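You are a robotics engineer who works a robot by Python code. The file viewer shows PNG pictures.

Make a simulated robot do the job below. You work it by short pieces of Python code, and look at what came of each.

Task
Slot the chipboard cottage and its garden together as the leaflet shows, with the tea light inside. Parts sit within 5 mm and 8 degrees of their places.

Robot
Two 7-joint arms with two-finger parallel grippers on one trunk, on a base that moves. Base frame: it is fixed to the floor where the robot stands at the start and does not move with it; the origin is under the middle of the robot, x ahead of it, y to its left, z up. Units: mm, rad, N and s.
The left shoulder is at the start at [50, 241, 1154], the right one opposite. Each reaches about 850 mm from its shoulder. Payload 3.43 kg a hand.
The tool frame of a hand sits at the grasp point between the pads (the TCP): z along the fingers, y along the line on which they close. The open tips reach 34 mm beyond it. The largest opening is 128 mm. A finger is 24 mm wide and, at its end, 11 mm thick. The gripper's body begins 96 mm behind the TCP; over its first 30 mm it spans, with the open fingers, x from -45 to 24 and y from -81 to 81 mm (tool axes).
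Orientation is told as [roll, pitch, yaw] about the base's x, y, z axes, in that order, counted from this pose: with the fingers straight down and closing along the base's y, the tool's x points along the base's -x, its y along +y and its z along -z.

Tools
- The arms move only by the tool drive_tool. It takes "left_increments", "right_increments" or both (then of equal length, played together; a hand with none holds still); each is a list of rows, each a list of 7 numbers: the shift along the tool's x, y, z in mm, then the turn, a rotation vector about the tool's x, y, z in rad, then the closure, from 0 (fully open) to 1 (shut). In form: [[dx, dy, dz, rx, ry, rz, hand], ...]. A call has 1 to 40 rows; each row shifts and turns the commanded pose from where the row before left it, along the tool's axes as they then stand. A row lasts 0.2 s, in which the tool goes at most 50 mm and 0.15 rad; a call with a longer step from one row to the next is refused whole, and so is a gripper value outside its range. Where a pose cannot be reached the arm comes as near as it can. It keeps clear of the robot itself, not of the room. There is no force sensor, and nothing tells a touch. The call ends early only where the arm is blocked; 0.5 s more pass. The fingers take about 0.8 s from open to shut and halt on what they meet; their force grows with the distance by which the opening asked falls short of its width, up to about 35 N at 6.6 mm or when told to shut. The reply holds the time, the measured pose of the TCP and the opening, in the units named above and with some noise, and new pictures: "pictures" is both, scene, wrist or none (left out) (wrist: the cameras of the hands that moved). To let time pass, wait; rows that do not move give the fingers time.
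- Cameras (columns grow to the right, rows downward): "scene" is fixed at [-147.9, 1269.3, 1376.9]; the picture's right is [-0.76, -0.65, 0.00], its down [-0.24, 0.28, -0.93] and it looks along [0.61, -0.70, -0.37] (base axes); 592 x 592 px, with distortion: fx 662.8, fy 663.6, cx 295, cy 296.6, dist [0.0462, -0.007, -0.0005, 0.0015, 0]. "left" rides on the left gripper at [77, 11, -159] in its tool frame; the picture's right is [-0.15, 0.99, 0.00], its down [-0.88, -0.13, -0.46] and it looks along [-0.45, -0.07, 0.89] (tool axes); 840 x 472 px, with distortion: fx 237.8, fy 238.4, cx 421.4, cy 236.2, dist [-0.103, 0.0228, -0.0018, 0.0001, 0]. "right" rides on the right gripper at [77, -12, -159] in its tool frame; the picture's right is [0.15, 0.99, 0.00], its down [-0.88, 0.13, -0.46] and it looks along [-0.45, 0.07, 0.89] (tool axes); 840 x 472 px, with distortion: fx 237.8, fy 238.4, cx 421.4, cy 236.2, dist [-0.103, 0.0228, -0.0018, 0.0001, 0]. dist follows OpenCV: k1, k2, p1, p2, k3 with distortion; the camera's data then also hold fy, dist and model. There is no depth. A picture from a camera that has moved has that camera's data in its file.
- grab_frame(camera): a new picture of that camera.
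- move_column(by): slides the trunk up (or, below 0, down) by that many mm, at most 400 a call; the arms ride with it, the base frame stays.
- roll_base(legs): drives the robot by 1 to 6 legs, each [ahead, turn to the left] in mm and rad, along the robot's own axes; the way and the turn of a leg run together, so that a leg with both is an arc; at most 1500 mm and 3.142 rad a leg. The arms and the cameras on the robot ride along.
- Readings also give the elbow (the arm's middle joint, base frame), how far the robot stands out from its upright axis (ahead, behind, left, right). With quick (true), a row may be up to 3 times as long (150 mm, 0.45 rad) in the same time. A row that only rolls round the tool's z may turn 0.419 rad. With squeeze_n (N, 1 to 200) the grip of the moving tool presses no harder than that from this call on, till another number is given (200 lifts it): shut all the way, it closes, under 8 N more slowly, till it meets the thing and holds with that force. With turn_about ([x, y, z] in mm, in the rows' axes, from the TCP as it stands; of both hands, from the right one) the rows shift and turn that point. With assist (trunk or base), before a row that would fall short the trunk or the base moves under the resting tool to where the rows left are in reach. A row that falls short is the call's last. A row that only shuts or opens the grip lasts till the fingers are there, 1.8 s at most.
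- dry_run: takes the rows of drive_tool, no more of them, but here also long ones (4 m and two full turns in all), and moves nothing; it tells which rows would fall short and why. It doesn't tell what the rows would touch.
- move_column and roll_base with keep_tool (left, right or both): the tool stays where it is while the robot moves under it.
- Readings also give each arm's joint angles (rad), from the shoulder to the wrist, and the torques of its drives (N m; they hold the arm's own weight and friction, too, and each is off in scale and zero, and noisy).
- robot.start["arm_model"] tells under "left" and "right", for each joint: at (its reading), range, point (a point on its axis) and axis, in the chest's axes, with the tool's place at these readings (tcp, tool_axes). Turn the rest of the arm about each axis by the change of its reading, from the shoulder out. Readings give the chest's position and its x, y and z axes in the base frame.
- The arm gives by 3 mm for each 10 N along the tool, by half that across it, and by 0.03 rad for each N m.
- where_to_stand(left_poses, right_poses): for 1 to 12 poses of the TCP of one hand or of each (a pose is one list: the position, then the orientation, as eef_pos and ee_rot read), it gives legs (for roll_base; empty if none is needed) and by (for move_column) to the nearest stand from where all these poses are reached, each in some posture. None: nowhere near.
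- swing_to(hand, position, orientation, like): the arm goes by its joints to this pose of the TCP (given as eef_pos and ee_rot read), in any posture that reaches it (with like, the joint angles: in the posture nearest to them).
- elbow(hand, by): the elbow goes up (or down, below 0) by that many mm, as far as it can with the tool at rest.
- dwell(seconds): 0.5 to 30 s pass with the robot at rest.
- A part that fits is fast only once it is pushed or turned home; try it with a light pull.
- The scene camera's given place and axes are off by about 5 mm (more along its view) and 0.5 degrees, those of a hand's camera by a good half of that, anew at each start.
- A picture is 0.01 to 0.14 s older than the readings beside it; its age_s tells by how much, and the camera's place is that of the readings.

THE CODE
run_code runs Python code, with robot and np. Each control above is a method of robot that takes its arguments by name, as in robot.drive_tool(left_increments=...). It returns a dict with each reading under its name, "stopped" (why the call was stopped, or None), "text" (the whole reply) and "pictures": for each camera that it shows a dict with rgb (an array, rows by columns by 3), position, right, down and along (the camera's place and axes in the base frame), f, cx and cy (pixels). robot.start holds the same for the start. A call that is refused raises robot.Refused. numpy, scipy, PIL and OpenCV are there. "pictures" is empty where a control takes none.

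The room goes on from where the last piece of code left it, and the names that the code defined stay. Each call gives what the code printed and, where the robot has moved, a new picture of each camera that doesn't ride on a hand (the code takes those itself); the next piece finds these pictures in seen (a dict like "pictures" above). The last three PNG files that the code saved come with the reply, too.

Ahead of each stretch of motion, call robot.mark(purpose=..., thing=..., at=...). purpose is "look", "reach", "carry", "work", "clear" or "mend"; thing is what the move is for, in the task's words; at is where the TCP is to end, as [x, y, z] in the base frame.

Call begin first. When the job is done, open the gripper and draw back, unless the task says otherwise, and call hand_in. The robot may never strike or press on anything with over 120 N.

Request:
begin()

```text
The code runs in /workdir/runs/start0.
t: 0.0
left_eef_pos: [429.3, 417.3, 1147.5]
left_ee_rot: [0.001, -0.001, 0.0]
left_opening: 128.1
left_joint angles: [-0.36, 2.248, 0.527, 1.485, 2.192, -1.682, 0.251]
left_joint torques: [7.79, 6.45, 4.92, -3.15, -0.13, -0.16, -0.15]
left_elbow: [138.2, 478.6, 1337.0]
right_eef_pos: [481.6, -65.2, 1111.1]
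right_ee_rot: [0.001, 0.0, 0.0]
right_opening: 127.9
right_joint angles: [1.836, 0.279, -1.33, 1.333, -1.382, 1.929, -2.023]
right_joint torques: [13.52, 0.69, 7.25, -0.2, 0.15, -0.25, -0.01]
right_elbow: [341.4, -306.1, 1236.6]
trunk travel left (down, up): [-325.0, 76.0]
robot x, y, heading: [1.5, 0.1, 0.004]
stands out: [527.0, 280.0, 546.0, 376.0]
chest position: [-0.3, -0.7, 1154.1]
chest axes: [[1.0, 0.0, 0.0], [0.0, 1.0, 0.0], [0.0, 0.0, 1.0]]
at 0 s; pictures: scene
```

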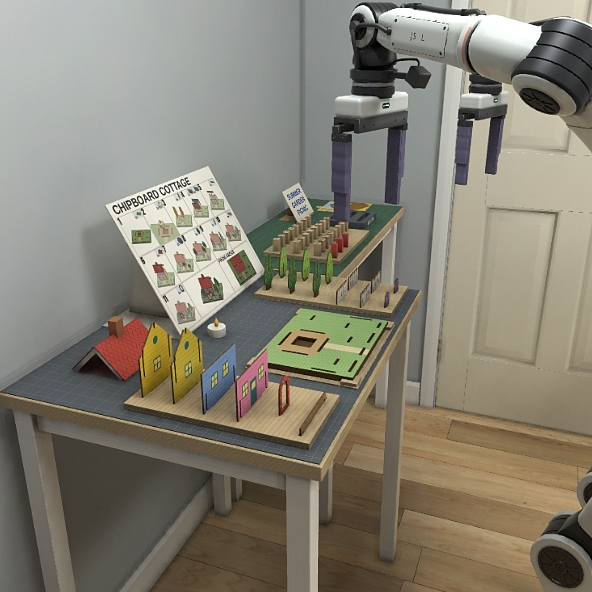

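```python
from PIL import Image
import cv2, json
print(robot.start.keys())
for c in ['scene','left','right']:
    r=robot.grab_frame(camera=c)
    p=r['pictures'][c]
    print(c,{k:(v if k!='rgb' else v.shape) for k,v in p.items()})
    im=Image.fromarray(p['rgb'])
    if c=='scene': im=im.resize((1776,1776),Image.LANCZOS)
    else: im=im.resize((1680,944),Image.LANCZOS)
    im.save(c+'.png')
print(robot.start['arm_model'])
print(r['text'])
```

```text
dict_keys(['stopped', 'text', 't', 'left_eef_pos', 'left_ee_rot', 'left_opening', 'left_joint angles', 'left_joint torques', 'left_elbow', 'right_eef_pos', 'right_ee_rot', 'right_opening', 'right_joint angles', 'right_joint torques', 'right_elbow', 'trunk travel left (down, up)', 'robot x, y, heading', 'stands out', 'chest position', 'chest axes', 'pictures', 'arm_model'])
scene {'position': array([-147.9, 1269.3, 1376.9]), 'right': array([-0.7566, -0.6539,  0.    ]), 'down': array([-0.2406,  0.2783, -0.9299]), 'along': array([ 0.608 , -0.7035, -0.3679]), 'f': 662.8, 'cx': 295.0, 'cy': 296.6, 'fy': 663.6, 'dist': array([ 0.0462, -0.007 , -0.0005,  0.0015,  0.    ]), 'model': 'radial', 'age_s': 0.126, 'rgb': (592, 592, 3)}
left {'position': array([ 350.6,  428.7, 1304.9]), 'right': array([1.467e-01, 9.891e-01, 5.000e-04]), 'down': array([ 0.8797, -0.1307,  0.4571]), 'along': array([ 0.4522, -0.0666, -0.8894]), 'f': 237.8, 'cx': 421.4, 'cy': 236.2, 'fy': 238.4, 'dist': array([-1.03e-01,  2.28e-02, -1.80e-03,  1.00e-04,  0.00e+00]), 'model': 'radial', 'age_s': 0.024, 'rgb': (472, 840, 3)}
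right {'position': array([ 404.5,  -76.6, 1271. ]), 'right': array([-1.465e-01,  9.892e-01,  9.000e-04]), 'down': array([0.8809, 0.13  , 0.455 ]), 'along': array([ 0.45  ,  0.0675, -0.8905]), 'f': 237.8, 'cx': 421.4, 'cy': 236.2, 'fy': 238.4, 'dist': array([-1.03e-01,  2.28e-02, -1.80e-03,  1.00e-04,  0.00e+00]), 'model': 'radial', 'age_s': 0.032, 'rgb': (472, 840, 3)}
{'left': {'at': [-0.36024, 2.24798, 0.52691, 1.48545, 2.19283, -1.68267, 0.25203], 'range': [[-1.15192, 2.96706], [-0.40143, 2.56563], [-2.56563, 2.56563], [0.03491, 2.51327], [-2.86234, 2.86234], [-2.00713, 2.00713], [-3.00197, 3.00197]], 'point': [[50.0, 176.8, 0.0], [50.0, 241.2, 0.0], [70.5, 313.6, 54.5], [137.4, 476.4, 183.0], [232.6, 468.7, 205.3], [428.9, 418.2, 228.2], [428.9, 418.2, 173.2]], 'axis': [[0.0, -1.0, 0.0], [0.9358, 0.0, -0.3525], [-0.2209, -0.7793, -0.5864], [0.2332, 0.5416, -0.8076], [-0.9624, 0.2476, -0.1118], [-0.2492, -0.9685, 0.0], [-0.0002, 0.0001, 1.0]], 'slides': [False, False, False, False, False, False, False], 'tcp': [429.0, 418.2, -7.8], 'tool_axes': [[-1.0, -0.0001, -0.0002], [-0.0001, 1.0, -0.0001], [0.0002, -0.0001, -1.0]]}, 'right': {'at': [1.83678, 0.2789, -1.33029, 1.33291, -1.38282, 1.92911, -2.02249], 'range': [[-1.15192, 2.96706], [-0.40143, 2.56563], [-2.56563, 2.56563], [0.03491, 2.51327], [-2.86234, 2.86234], [-2.00713, 2.00713], [-3.00197, 3.00197]], 'point': [[50.0, -176.7, 0.0], [50.0, -241.1, 0.0], [136.3, -266.8, 23.5], [341.4, -307.8, 84.3], [397.8, -236.7, 121.6], [481.1, -64.8, 193.2], [481.1, -64.8, 138.2]], 'axis': [[0.0, -1.0, 0.0], [0.2629, 0.0, -0.9648], [0.9275, -0.2753, 0.2527], [-0.3186, -0.229, 0.9198], [0.4084, 0.8425, 0.3512], [-0.8999, 0.4362, 0.0001], [0.0001, 0.0005, -1.0]], 'slides': [False, False, False, False, False, False, False], 'tcp':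 [481.1, -64.7, -42.8], 'tool_axes': [[-1.0, -0.0003, -0.0001], [-0.0003, 1.0, 0.0005], [0.0001, 0.0005, -1.0]]}}
taken
at 0 s; pictures: scene.png, left.png, right.png
```

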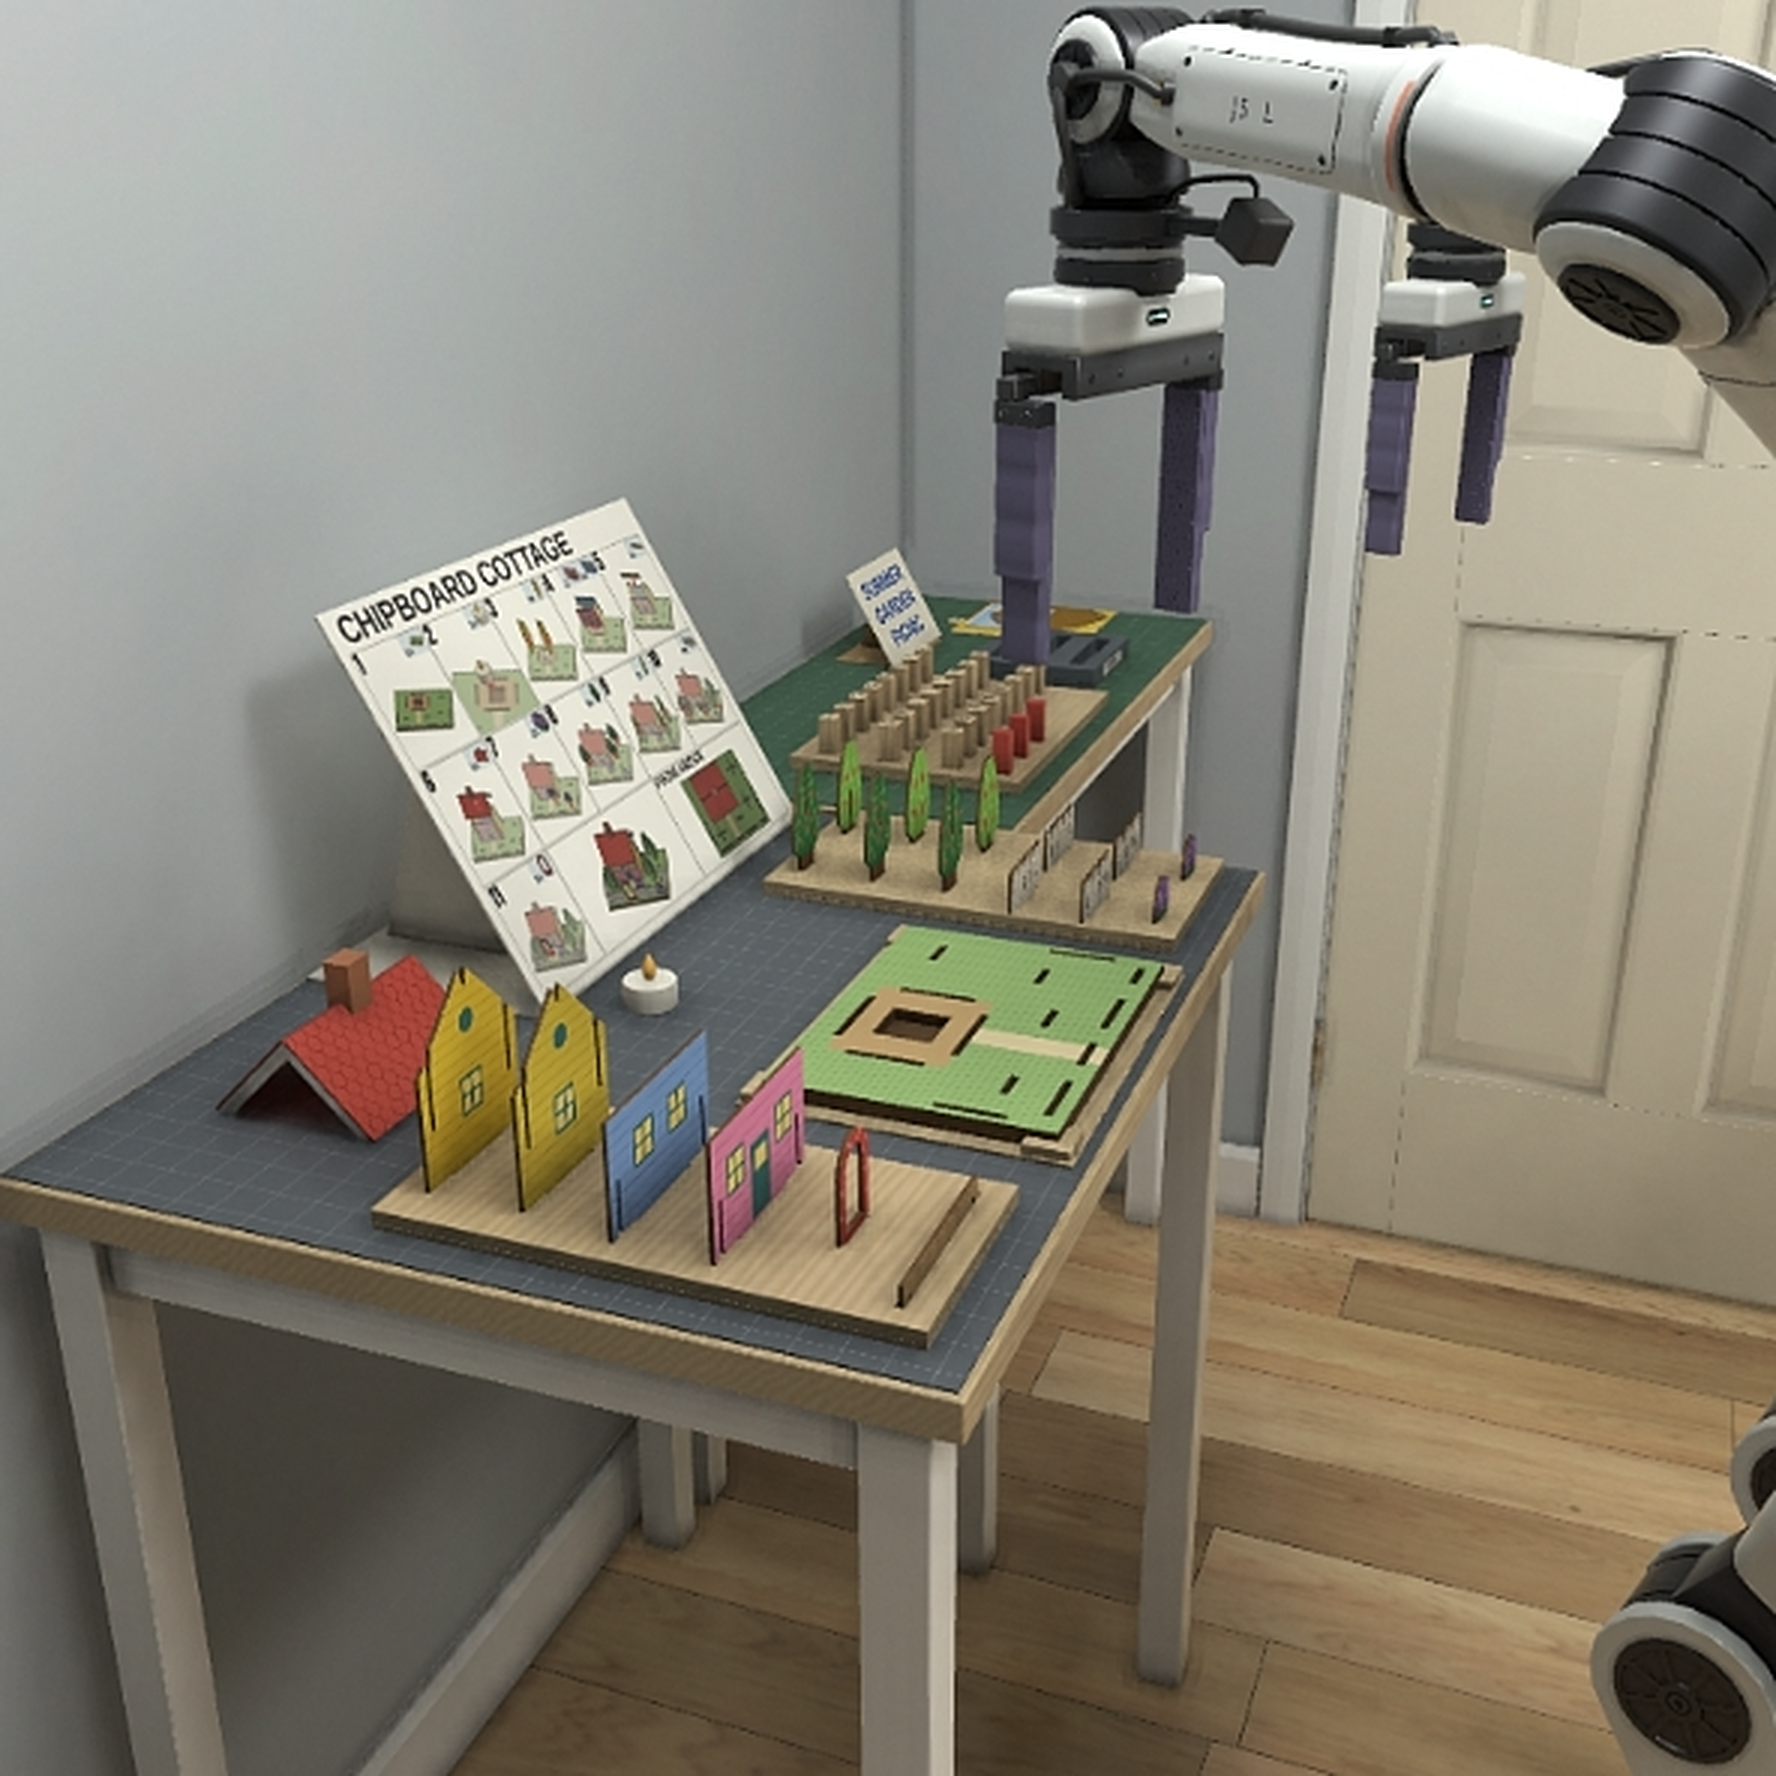

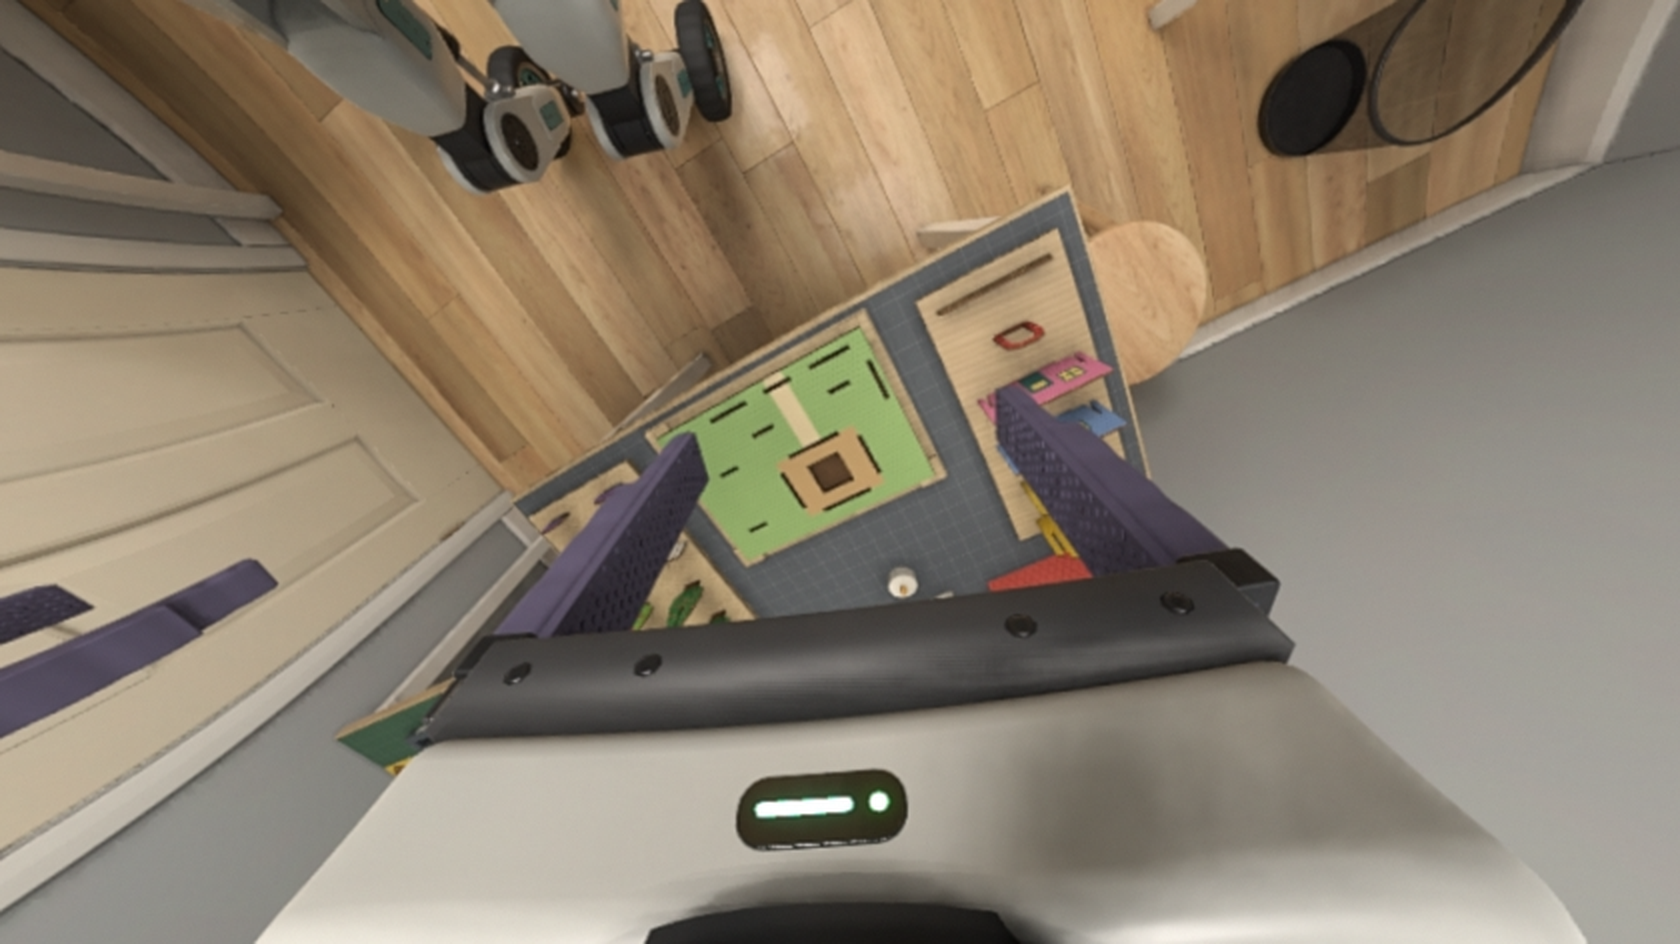

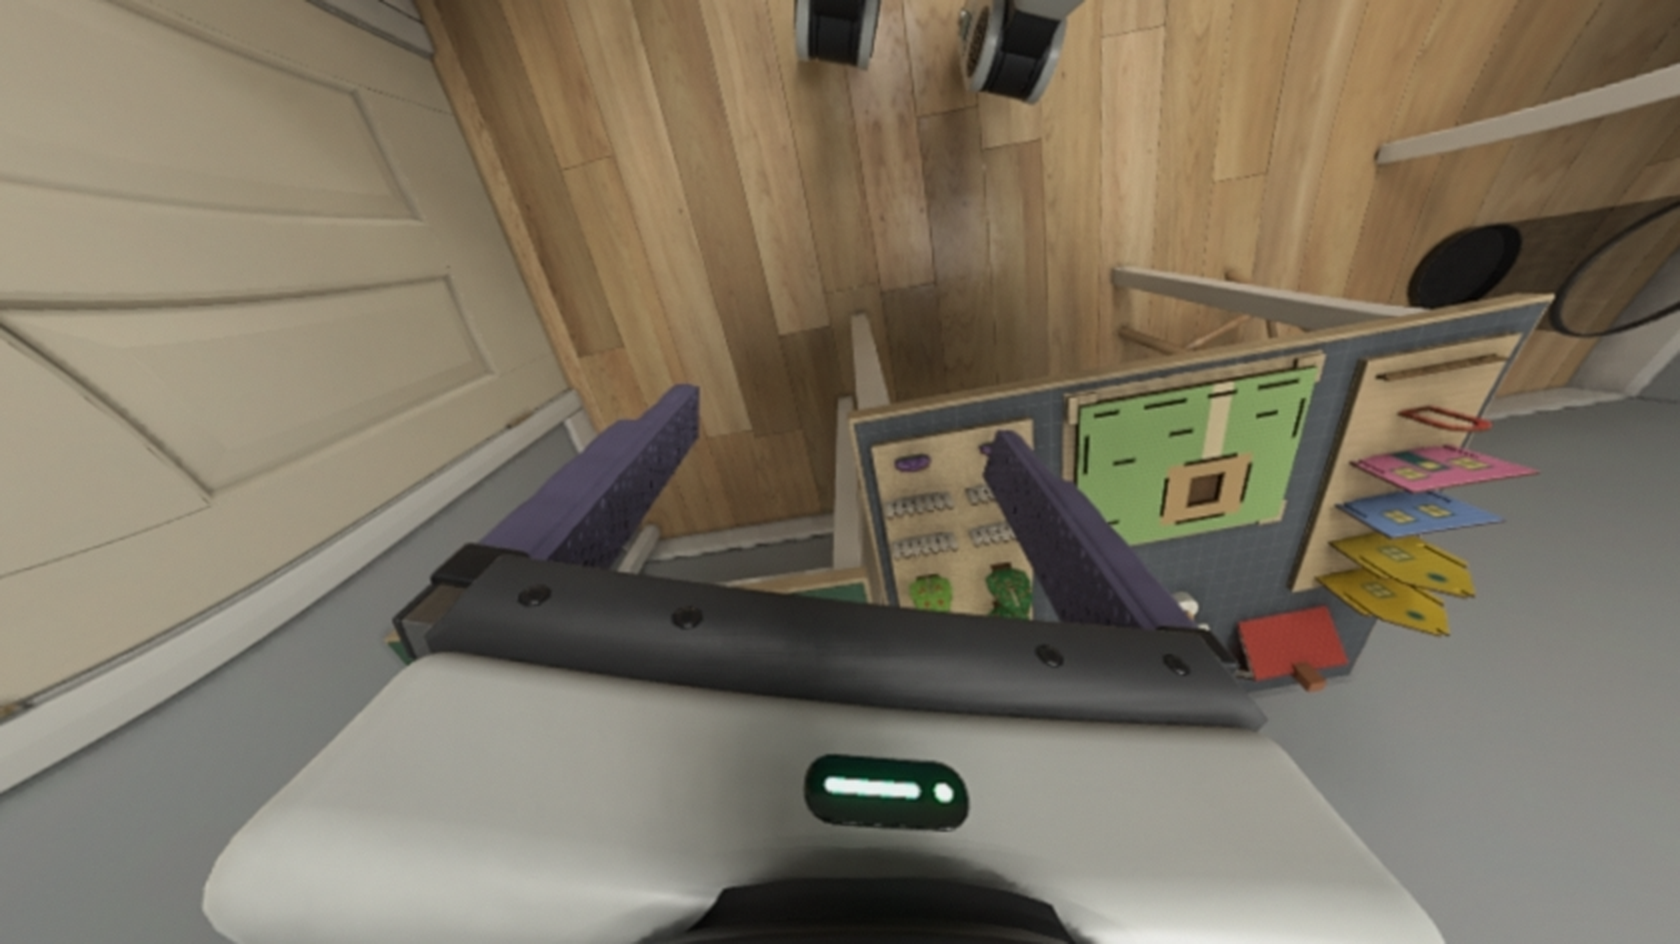

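```python
def grab(c,n=1):
    acc=None; P=[]
    for i in range(n):
        r=robot.grab_frame(camera=c); p=r['pictures'][c]
        acc=p['rgb'].astype(np.float64) if acc is None else acc+p['rgb']
        P.append(p)
    q=dict(p); q['rgb']=np.clip(acc/n+.5,0,255).astype(np.uint8); q['f32']=(acc/n).astype(np.float32)
    for k in ['position','right','down','along']:
        q[k]=np.mean([x[k] for x in P],0)
    q['name']=c
    return q
S0=grab('scene',12); L0=grab('left',8); R0=grab('right',8)
src=np.float32([[317,617],[625,498],[797,812],[541,1001]])/3-1/3
dst=np.float32([[0,0],[1500,0],[1500,1150],[0,1150]])
H=cv2.getPerspectiveTransform(src,dst)
w=cv2.warpPerspective(S0['f32'],H,(1500,1150),flags=cv2.INTER_LANCZOS4)
Image.fromarray(np.clip(w,0,255).astype(np.uint8)).save('leaf.png')
def crop(p,x0,y0,x1,y1,s=6,name='c.png'):
    im=Image.fromarray(p['rgb'][y0:y1,x0:x1]).resize(((x1-x0)*s,(y1-y0)*s),Image.BICUBIC); im.save(name); return im
crop(S0,230,230,430,400,8,'c1.png'); crop(S0,60,300,350,460,6,'c2.png')
print(robot.grab_frame(camera='scene').keys())
import time
```

```text
dict_keys(['stopped', 'text', 'taken', 'pictures'])
at 0 s; pictures: leaf.png, c1.png, c2.png
```

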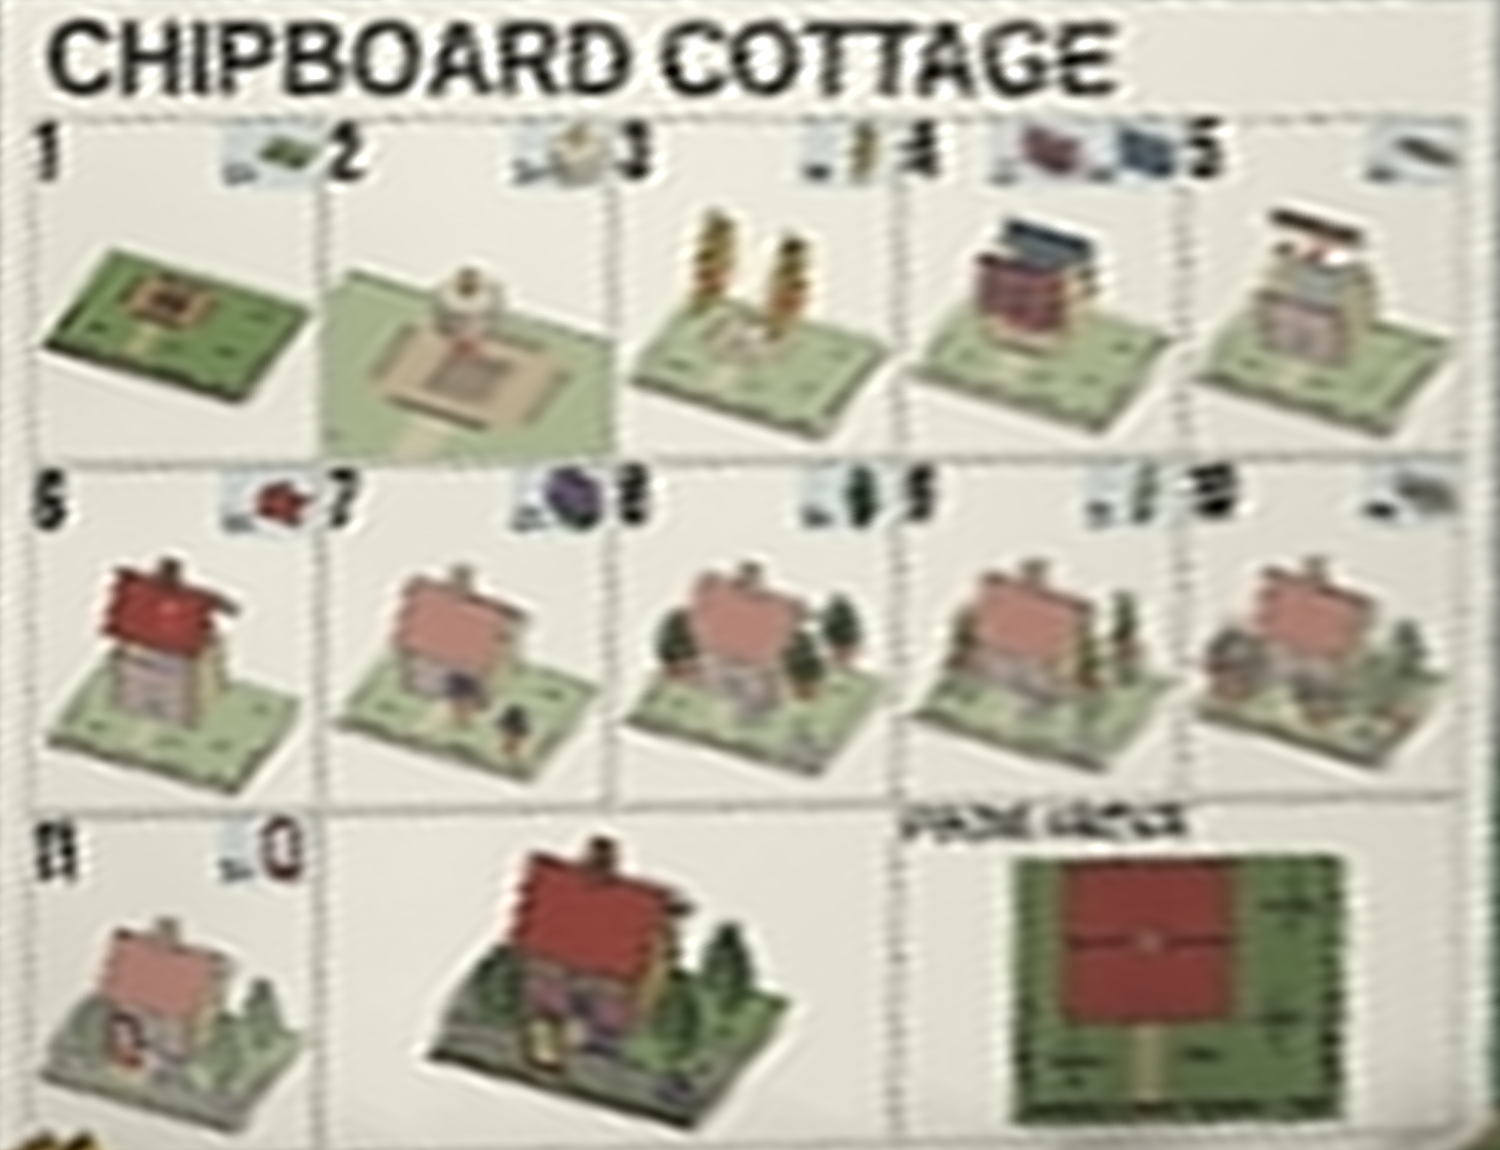

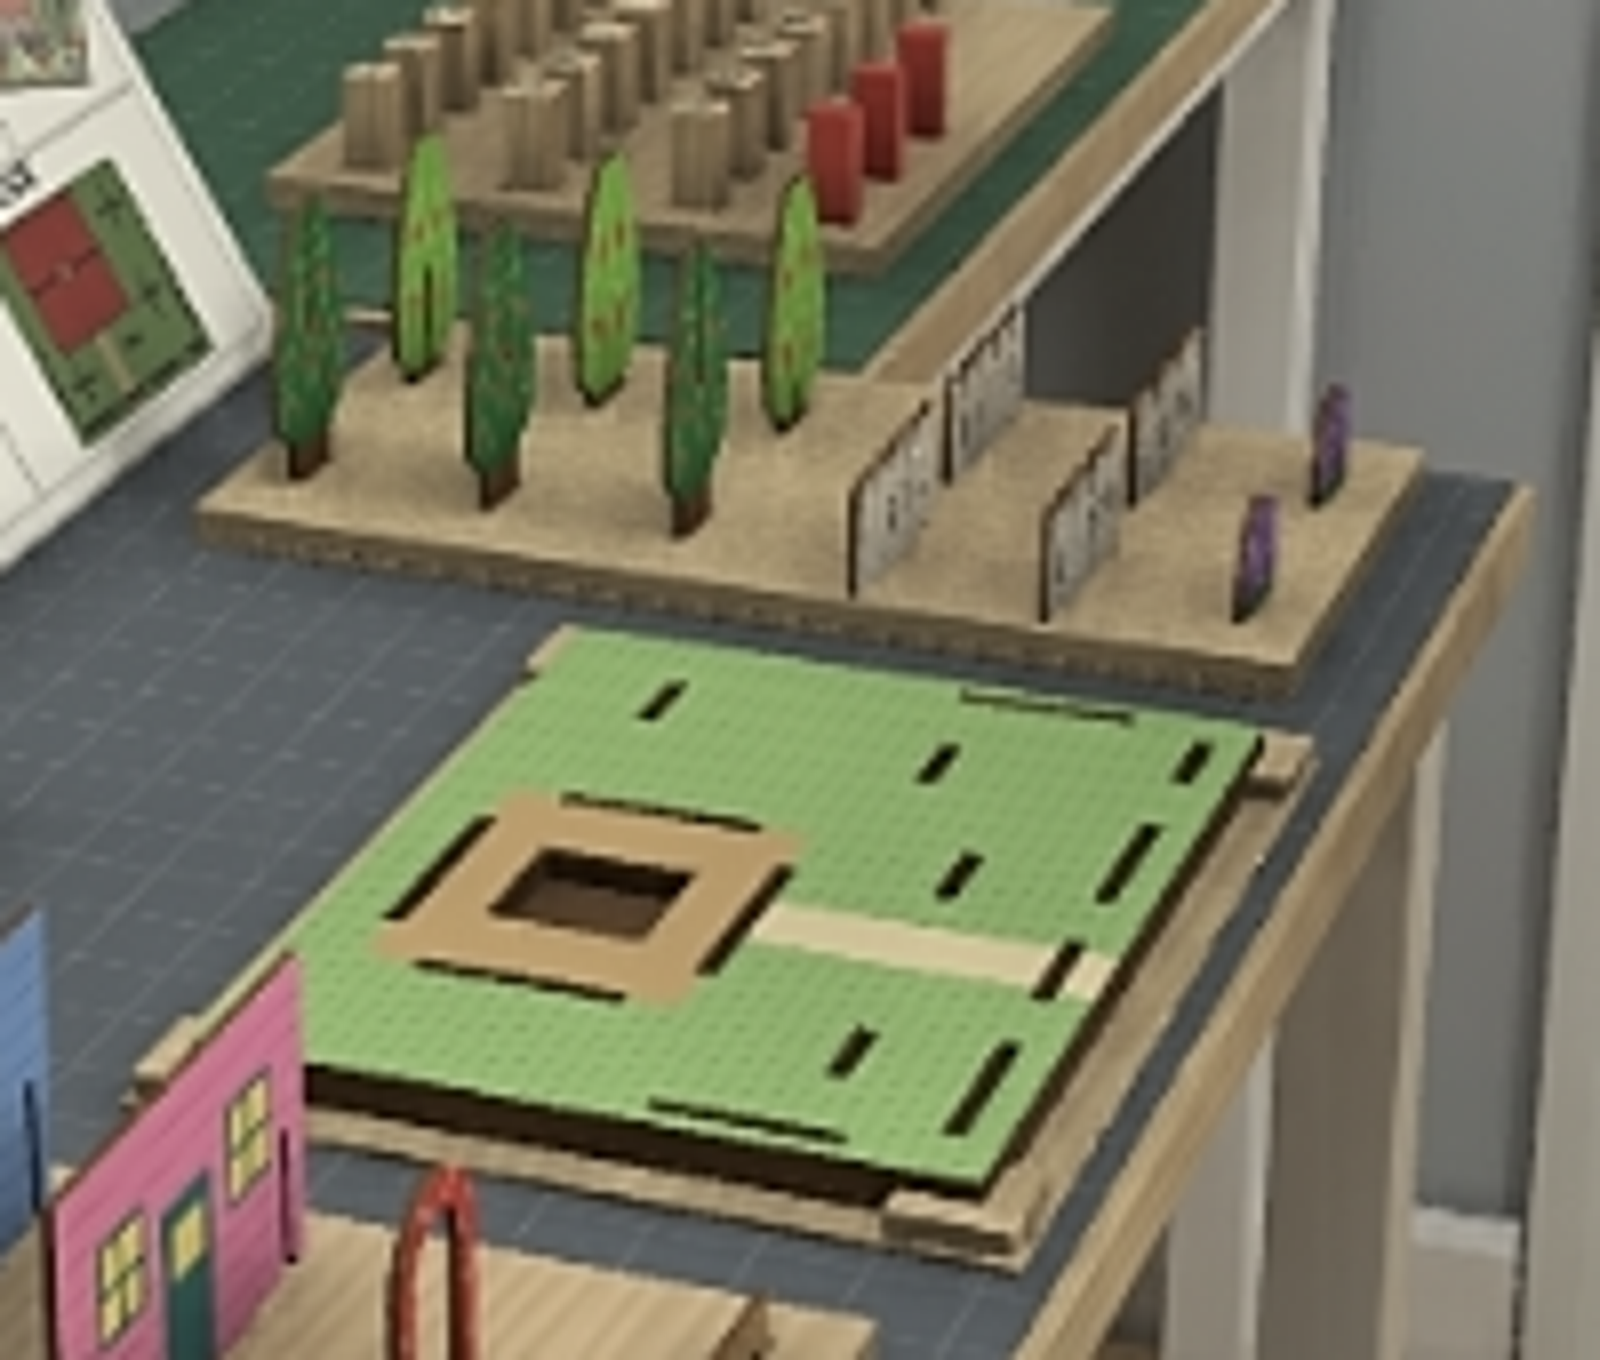

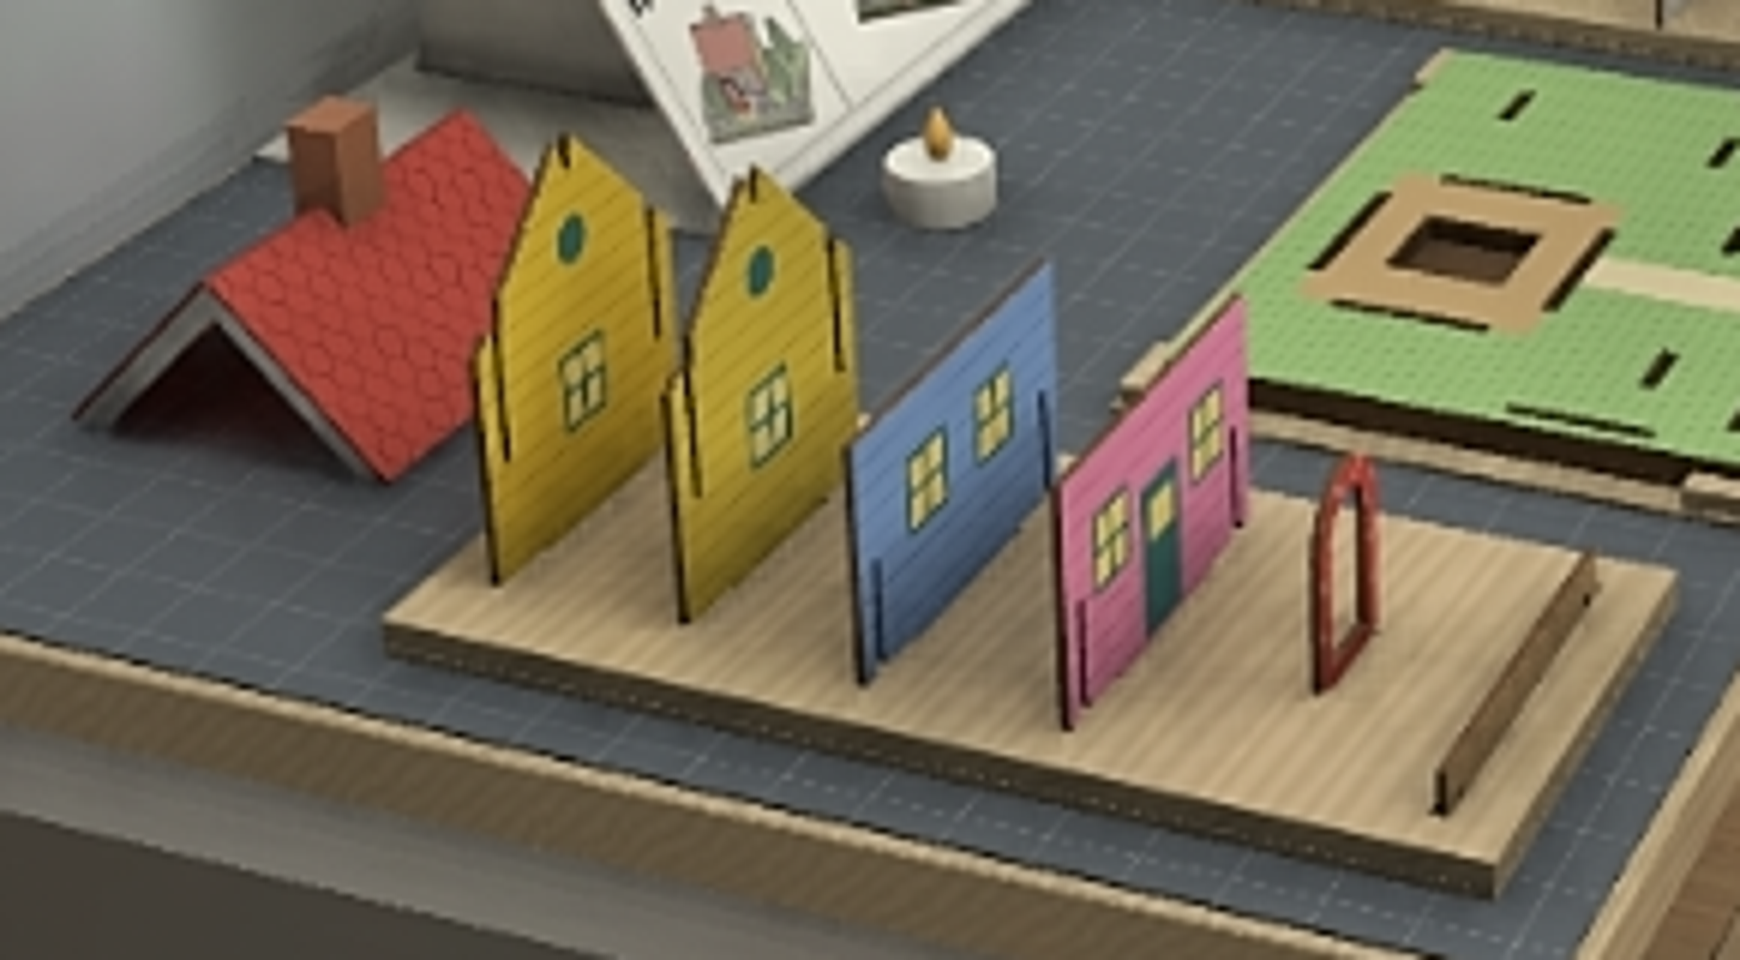

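```python
from scipy.spatial.transform import Rotation as Rot
from scipy.optimize import least_squares
np.set_printoptions(precision=2,suppress=True,linewidth=160)
def camR(p):
    M=np.array([p['right'],p['down'],p['along']],float)
    U,_,Vt=np.linalg.svd(M); return U@Vt
def K(p): return np.array([[p['f'],0,p['cx']],[0,p['fy'],p['cy']],[0,0,1.]])
def proj(p,X):
    X=np.atleast_2d(np.array(X,float)); c=(X-p['position'])@camR(p).T
    x=c[:,0]/c[:,2]; y=c[:,1]/c[:,2]; k1,k2,p1,p2,k3=p['dist']; r2=x*x+y*y
    f=1+k1*r2+k2*r2**2+k3*r2**3
    xd=x*f+2*p1*x*y+p2*(r2+2*x*x); yd=y*f+p1*(r2+2*y*y)+2*p2*x*y
    return np.stack([xd*p['f']+p['cx'],yd*p['fy']+p['cy']],1)
def ray(p,uv):
    uv=np.atleast_2d(np.array(uv,float)); xd=(uv[:,0]-p['cx'])/p['f']; yd=(uv[:,1]-p['cy'])/p['fy']
    x=xd.copy(); y=yd.copy(); k1,k2,p1,p2,k3=p['dist']
    for i in range(60):
        r2=x*x+y*y; f=1+k1*r2+k2*r2**2+k3*r2**3
        x=(xd-2*p1*x*y-p2*(r2+2*x*x))/f; y=(yd-p1*(r2+2*y*y)-2*p2*x*y)/f
    d=np.stack([x,y,np.ones_like(x)],1)@camR(p); return d/np.linalg.norm(d,axis=1,keepdims=True)
def onz(p,uv,z):
    d=ray(p,uv); t=(z-p['position'][2])/d[:,2]; return p['position']+d*t[:,None]
def tri(obs):
    A=np.zeros((3,3)); b=np.zeros(3)
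    for p,uv in obs:
        d=ray(p,uv)[0]; M=np.eye(3)-np.outer(d,d); A+=M; b+=M@p['position']
    X=np.linalg.solve(A,b)
    return X,[np.linalg.norm(proj(p,X)[0]-uv) for p,uv in obs]
def s3(u,v): return np.array([(u+.5)/3-.5,(v+.5)/3-.5])
def s2(u,v): return np.array([(u+.5)/2-.5,(v+.5)/2-.5])
print('recess',tri([(S0,s3(912,1024)),(L0,s2(831,470)),(R0,s2(1205,488))]))
print('tbl corner',tri([(S0,s3(962,1402)),(L0,s2(1070,187)),(R0,s2(1553,294))]))
print('tbl corner2',tri([(S0,s3(1265,874)),(L0,s2(513,498)),(R0,s2(851,416))]))
print('plate fl',tri([(S0,s3(1059,1133)),(L0,s2(859,327)),(R0,s2(1316,367))]))
print('tea',tri([(S0,s3(650,984)),(L0,s2(903,584))]))
crop(L0,300,90,600,320,6,'c1.png'); crop(R0,410,135,790,360,5,'c2.png')
```

```text
recess (array([594.82, 377.72, 820.06]), [np.float64(3.432742995835955), np.float64(1.439145810071086), np.float64(1.9792798575409236)])
tbl corner (array([338.05, 647.83, 803.38]), [np.float64(2.3599875988479804), np.float64(0.4043428373779795), np.float64(1.3826978376439358)])
tbl corner2 (array([580.36, -38.65, 804.53]), [np.float64(3.3944257796355006), np.float64(1.952165197440417), np.float64(3.6871056673997376)])
plate fl (array([440.11, 431.18, 820.54]), [np.float64(2.341517894708855), np.float64(1.1678178566746789), np.float64(1.346550285615571)])
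tea (array([770.59, 446.81, 823.85]), [np.float64(1.2654661420022029), np.float64(0.9960165991517135)])
at 0 s; pictures: c1.png, c2.png
```

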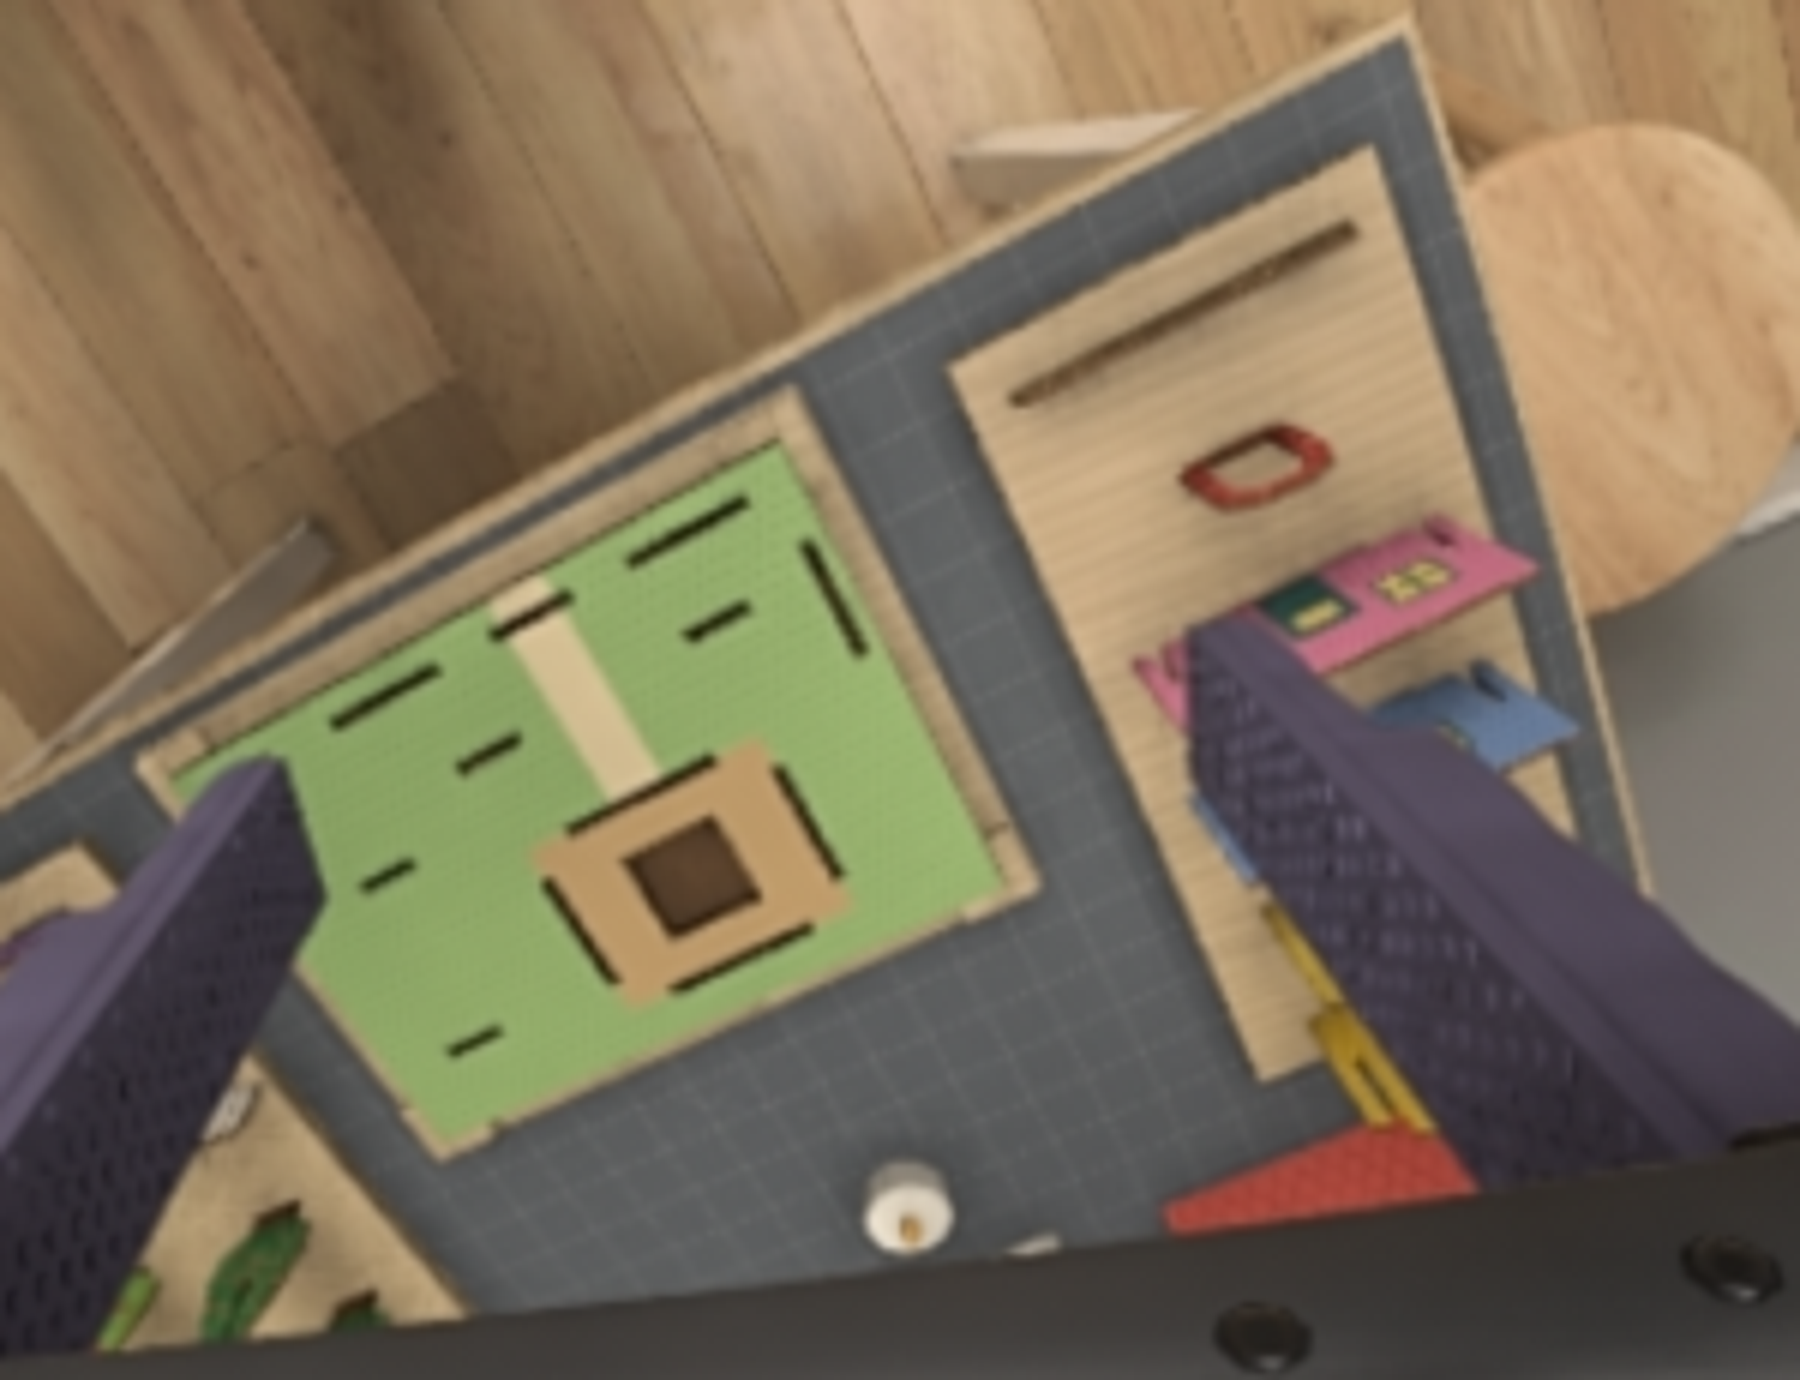

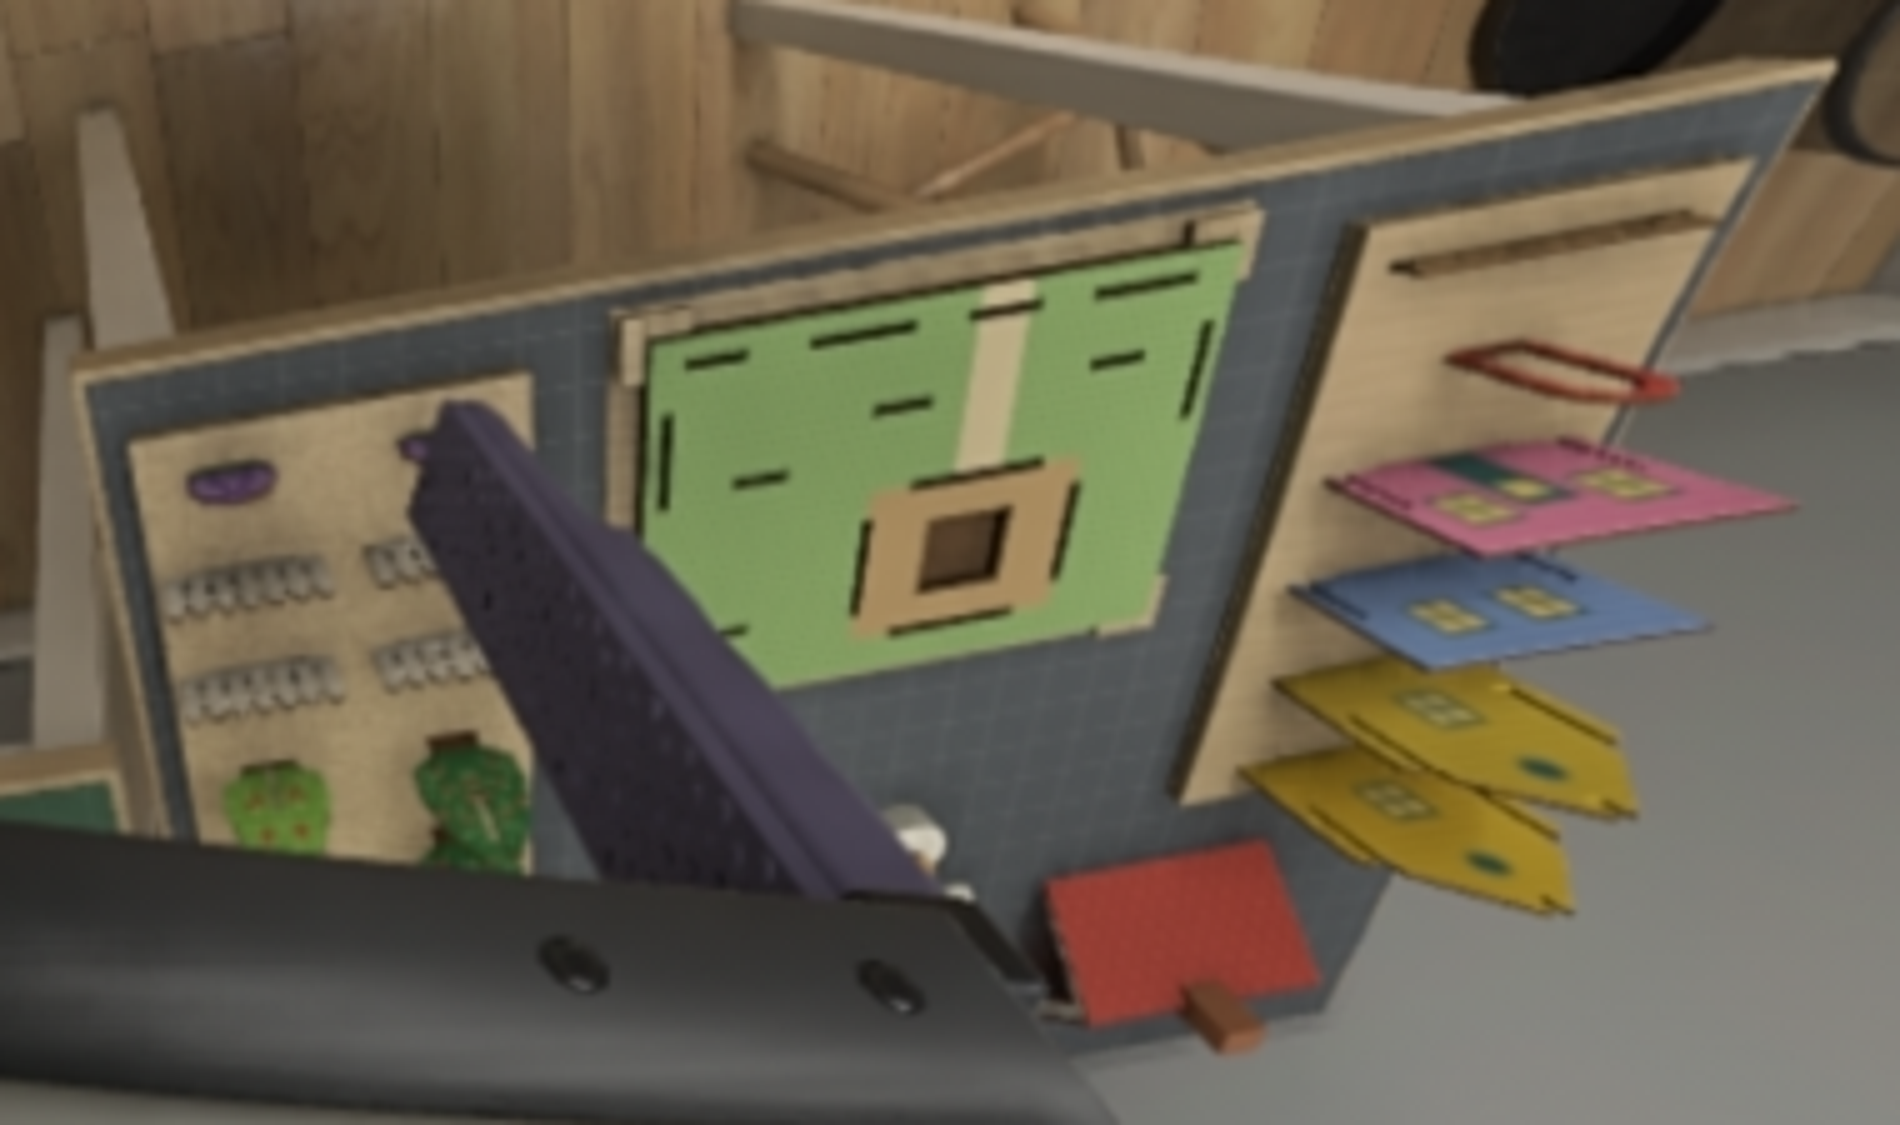

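```python
TH=np.radians(19.4); O=np.array([594.8,377.7,0.])
def setframe(th,o):
    global TH,O,U,V,RT
    TH=th;O=np.array(o,float);U=np.array([np.cos(th),np.sin(th),0]);V=np.array([-np.sin(th),np.cos(th),0]);RT=np.array([U,V,[0,0,1]]).T
setframe(TH,O)
def W(t): return np.array(t,float)@RT.T+O
def T(w): return (np.array(w,float)-O)@RT
from PIL import ImageDraw
def ortho(p,z,u0,u1,v0,v1,s=3,grid=20,name=None):
    us=np.arange(u1,u0,-1/s); vs=np.arange(v1,v0,-1/s)
    VV,UU=np.meshgrid(vs,us)
    X=W(np.stack([UU.ravel(),VV.ravel(),np.full(UU.size,z)],1))
    uv=proj(p,X).astype(np.float32)
    im=cv2.remap(p['f32'],uv[:,0].reshape(UU.shape),uv[:,1].reshape(UU.shape),cv2.INTER_CUBIC)
    im=Image.fromarray(np.clip(im,0,255).astype(np.uint8))
    if grid:
        d=ImageDraw.Draw(im,'RGBA')
        for u in np.arange(np.ceil(u0/grid)*grid,u1,grid):
            y=(u1-u)*s; d.line([(0,y),(im.width,y)],fill=(0,255,255,70)); d.text((2,y),'%d'%u,fill=(255,255,255,255))
        for v in np.arange(np.ceil(v0/grid)*grid,v1,grid):
            x=(v1-v)*s; d.line([(x,0),(x,im.height)],fill=(0,255,255,70)); d.text((x+1,2),'%d'%v,fill=(255,255,255,255))
    if name: im.save(name)
    return im
ortho(S0,820,-190,400,-420,380,2.2,name='o1.png');ortho(L0,820,-190,400,-420,380,2.2,name='o2.png');ortho(R0,820,-190,400,-420,380,2.2,name='o3.png')
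print(T([0,0,0]))
```

```text
[-686.49 -158.69    0.  ]
at 0 s; pictures: o1.png, o2.png, o3.png
```

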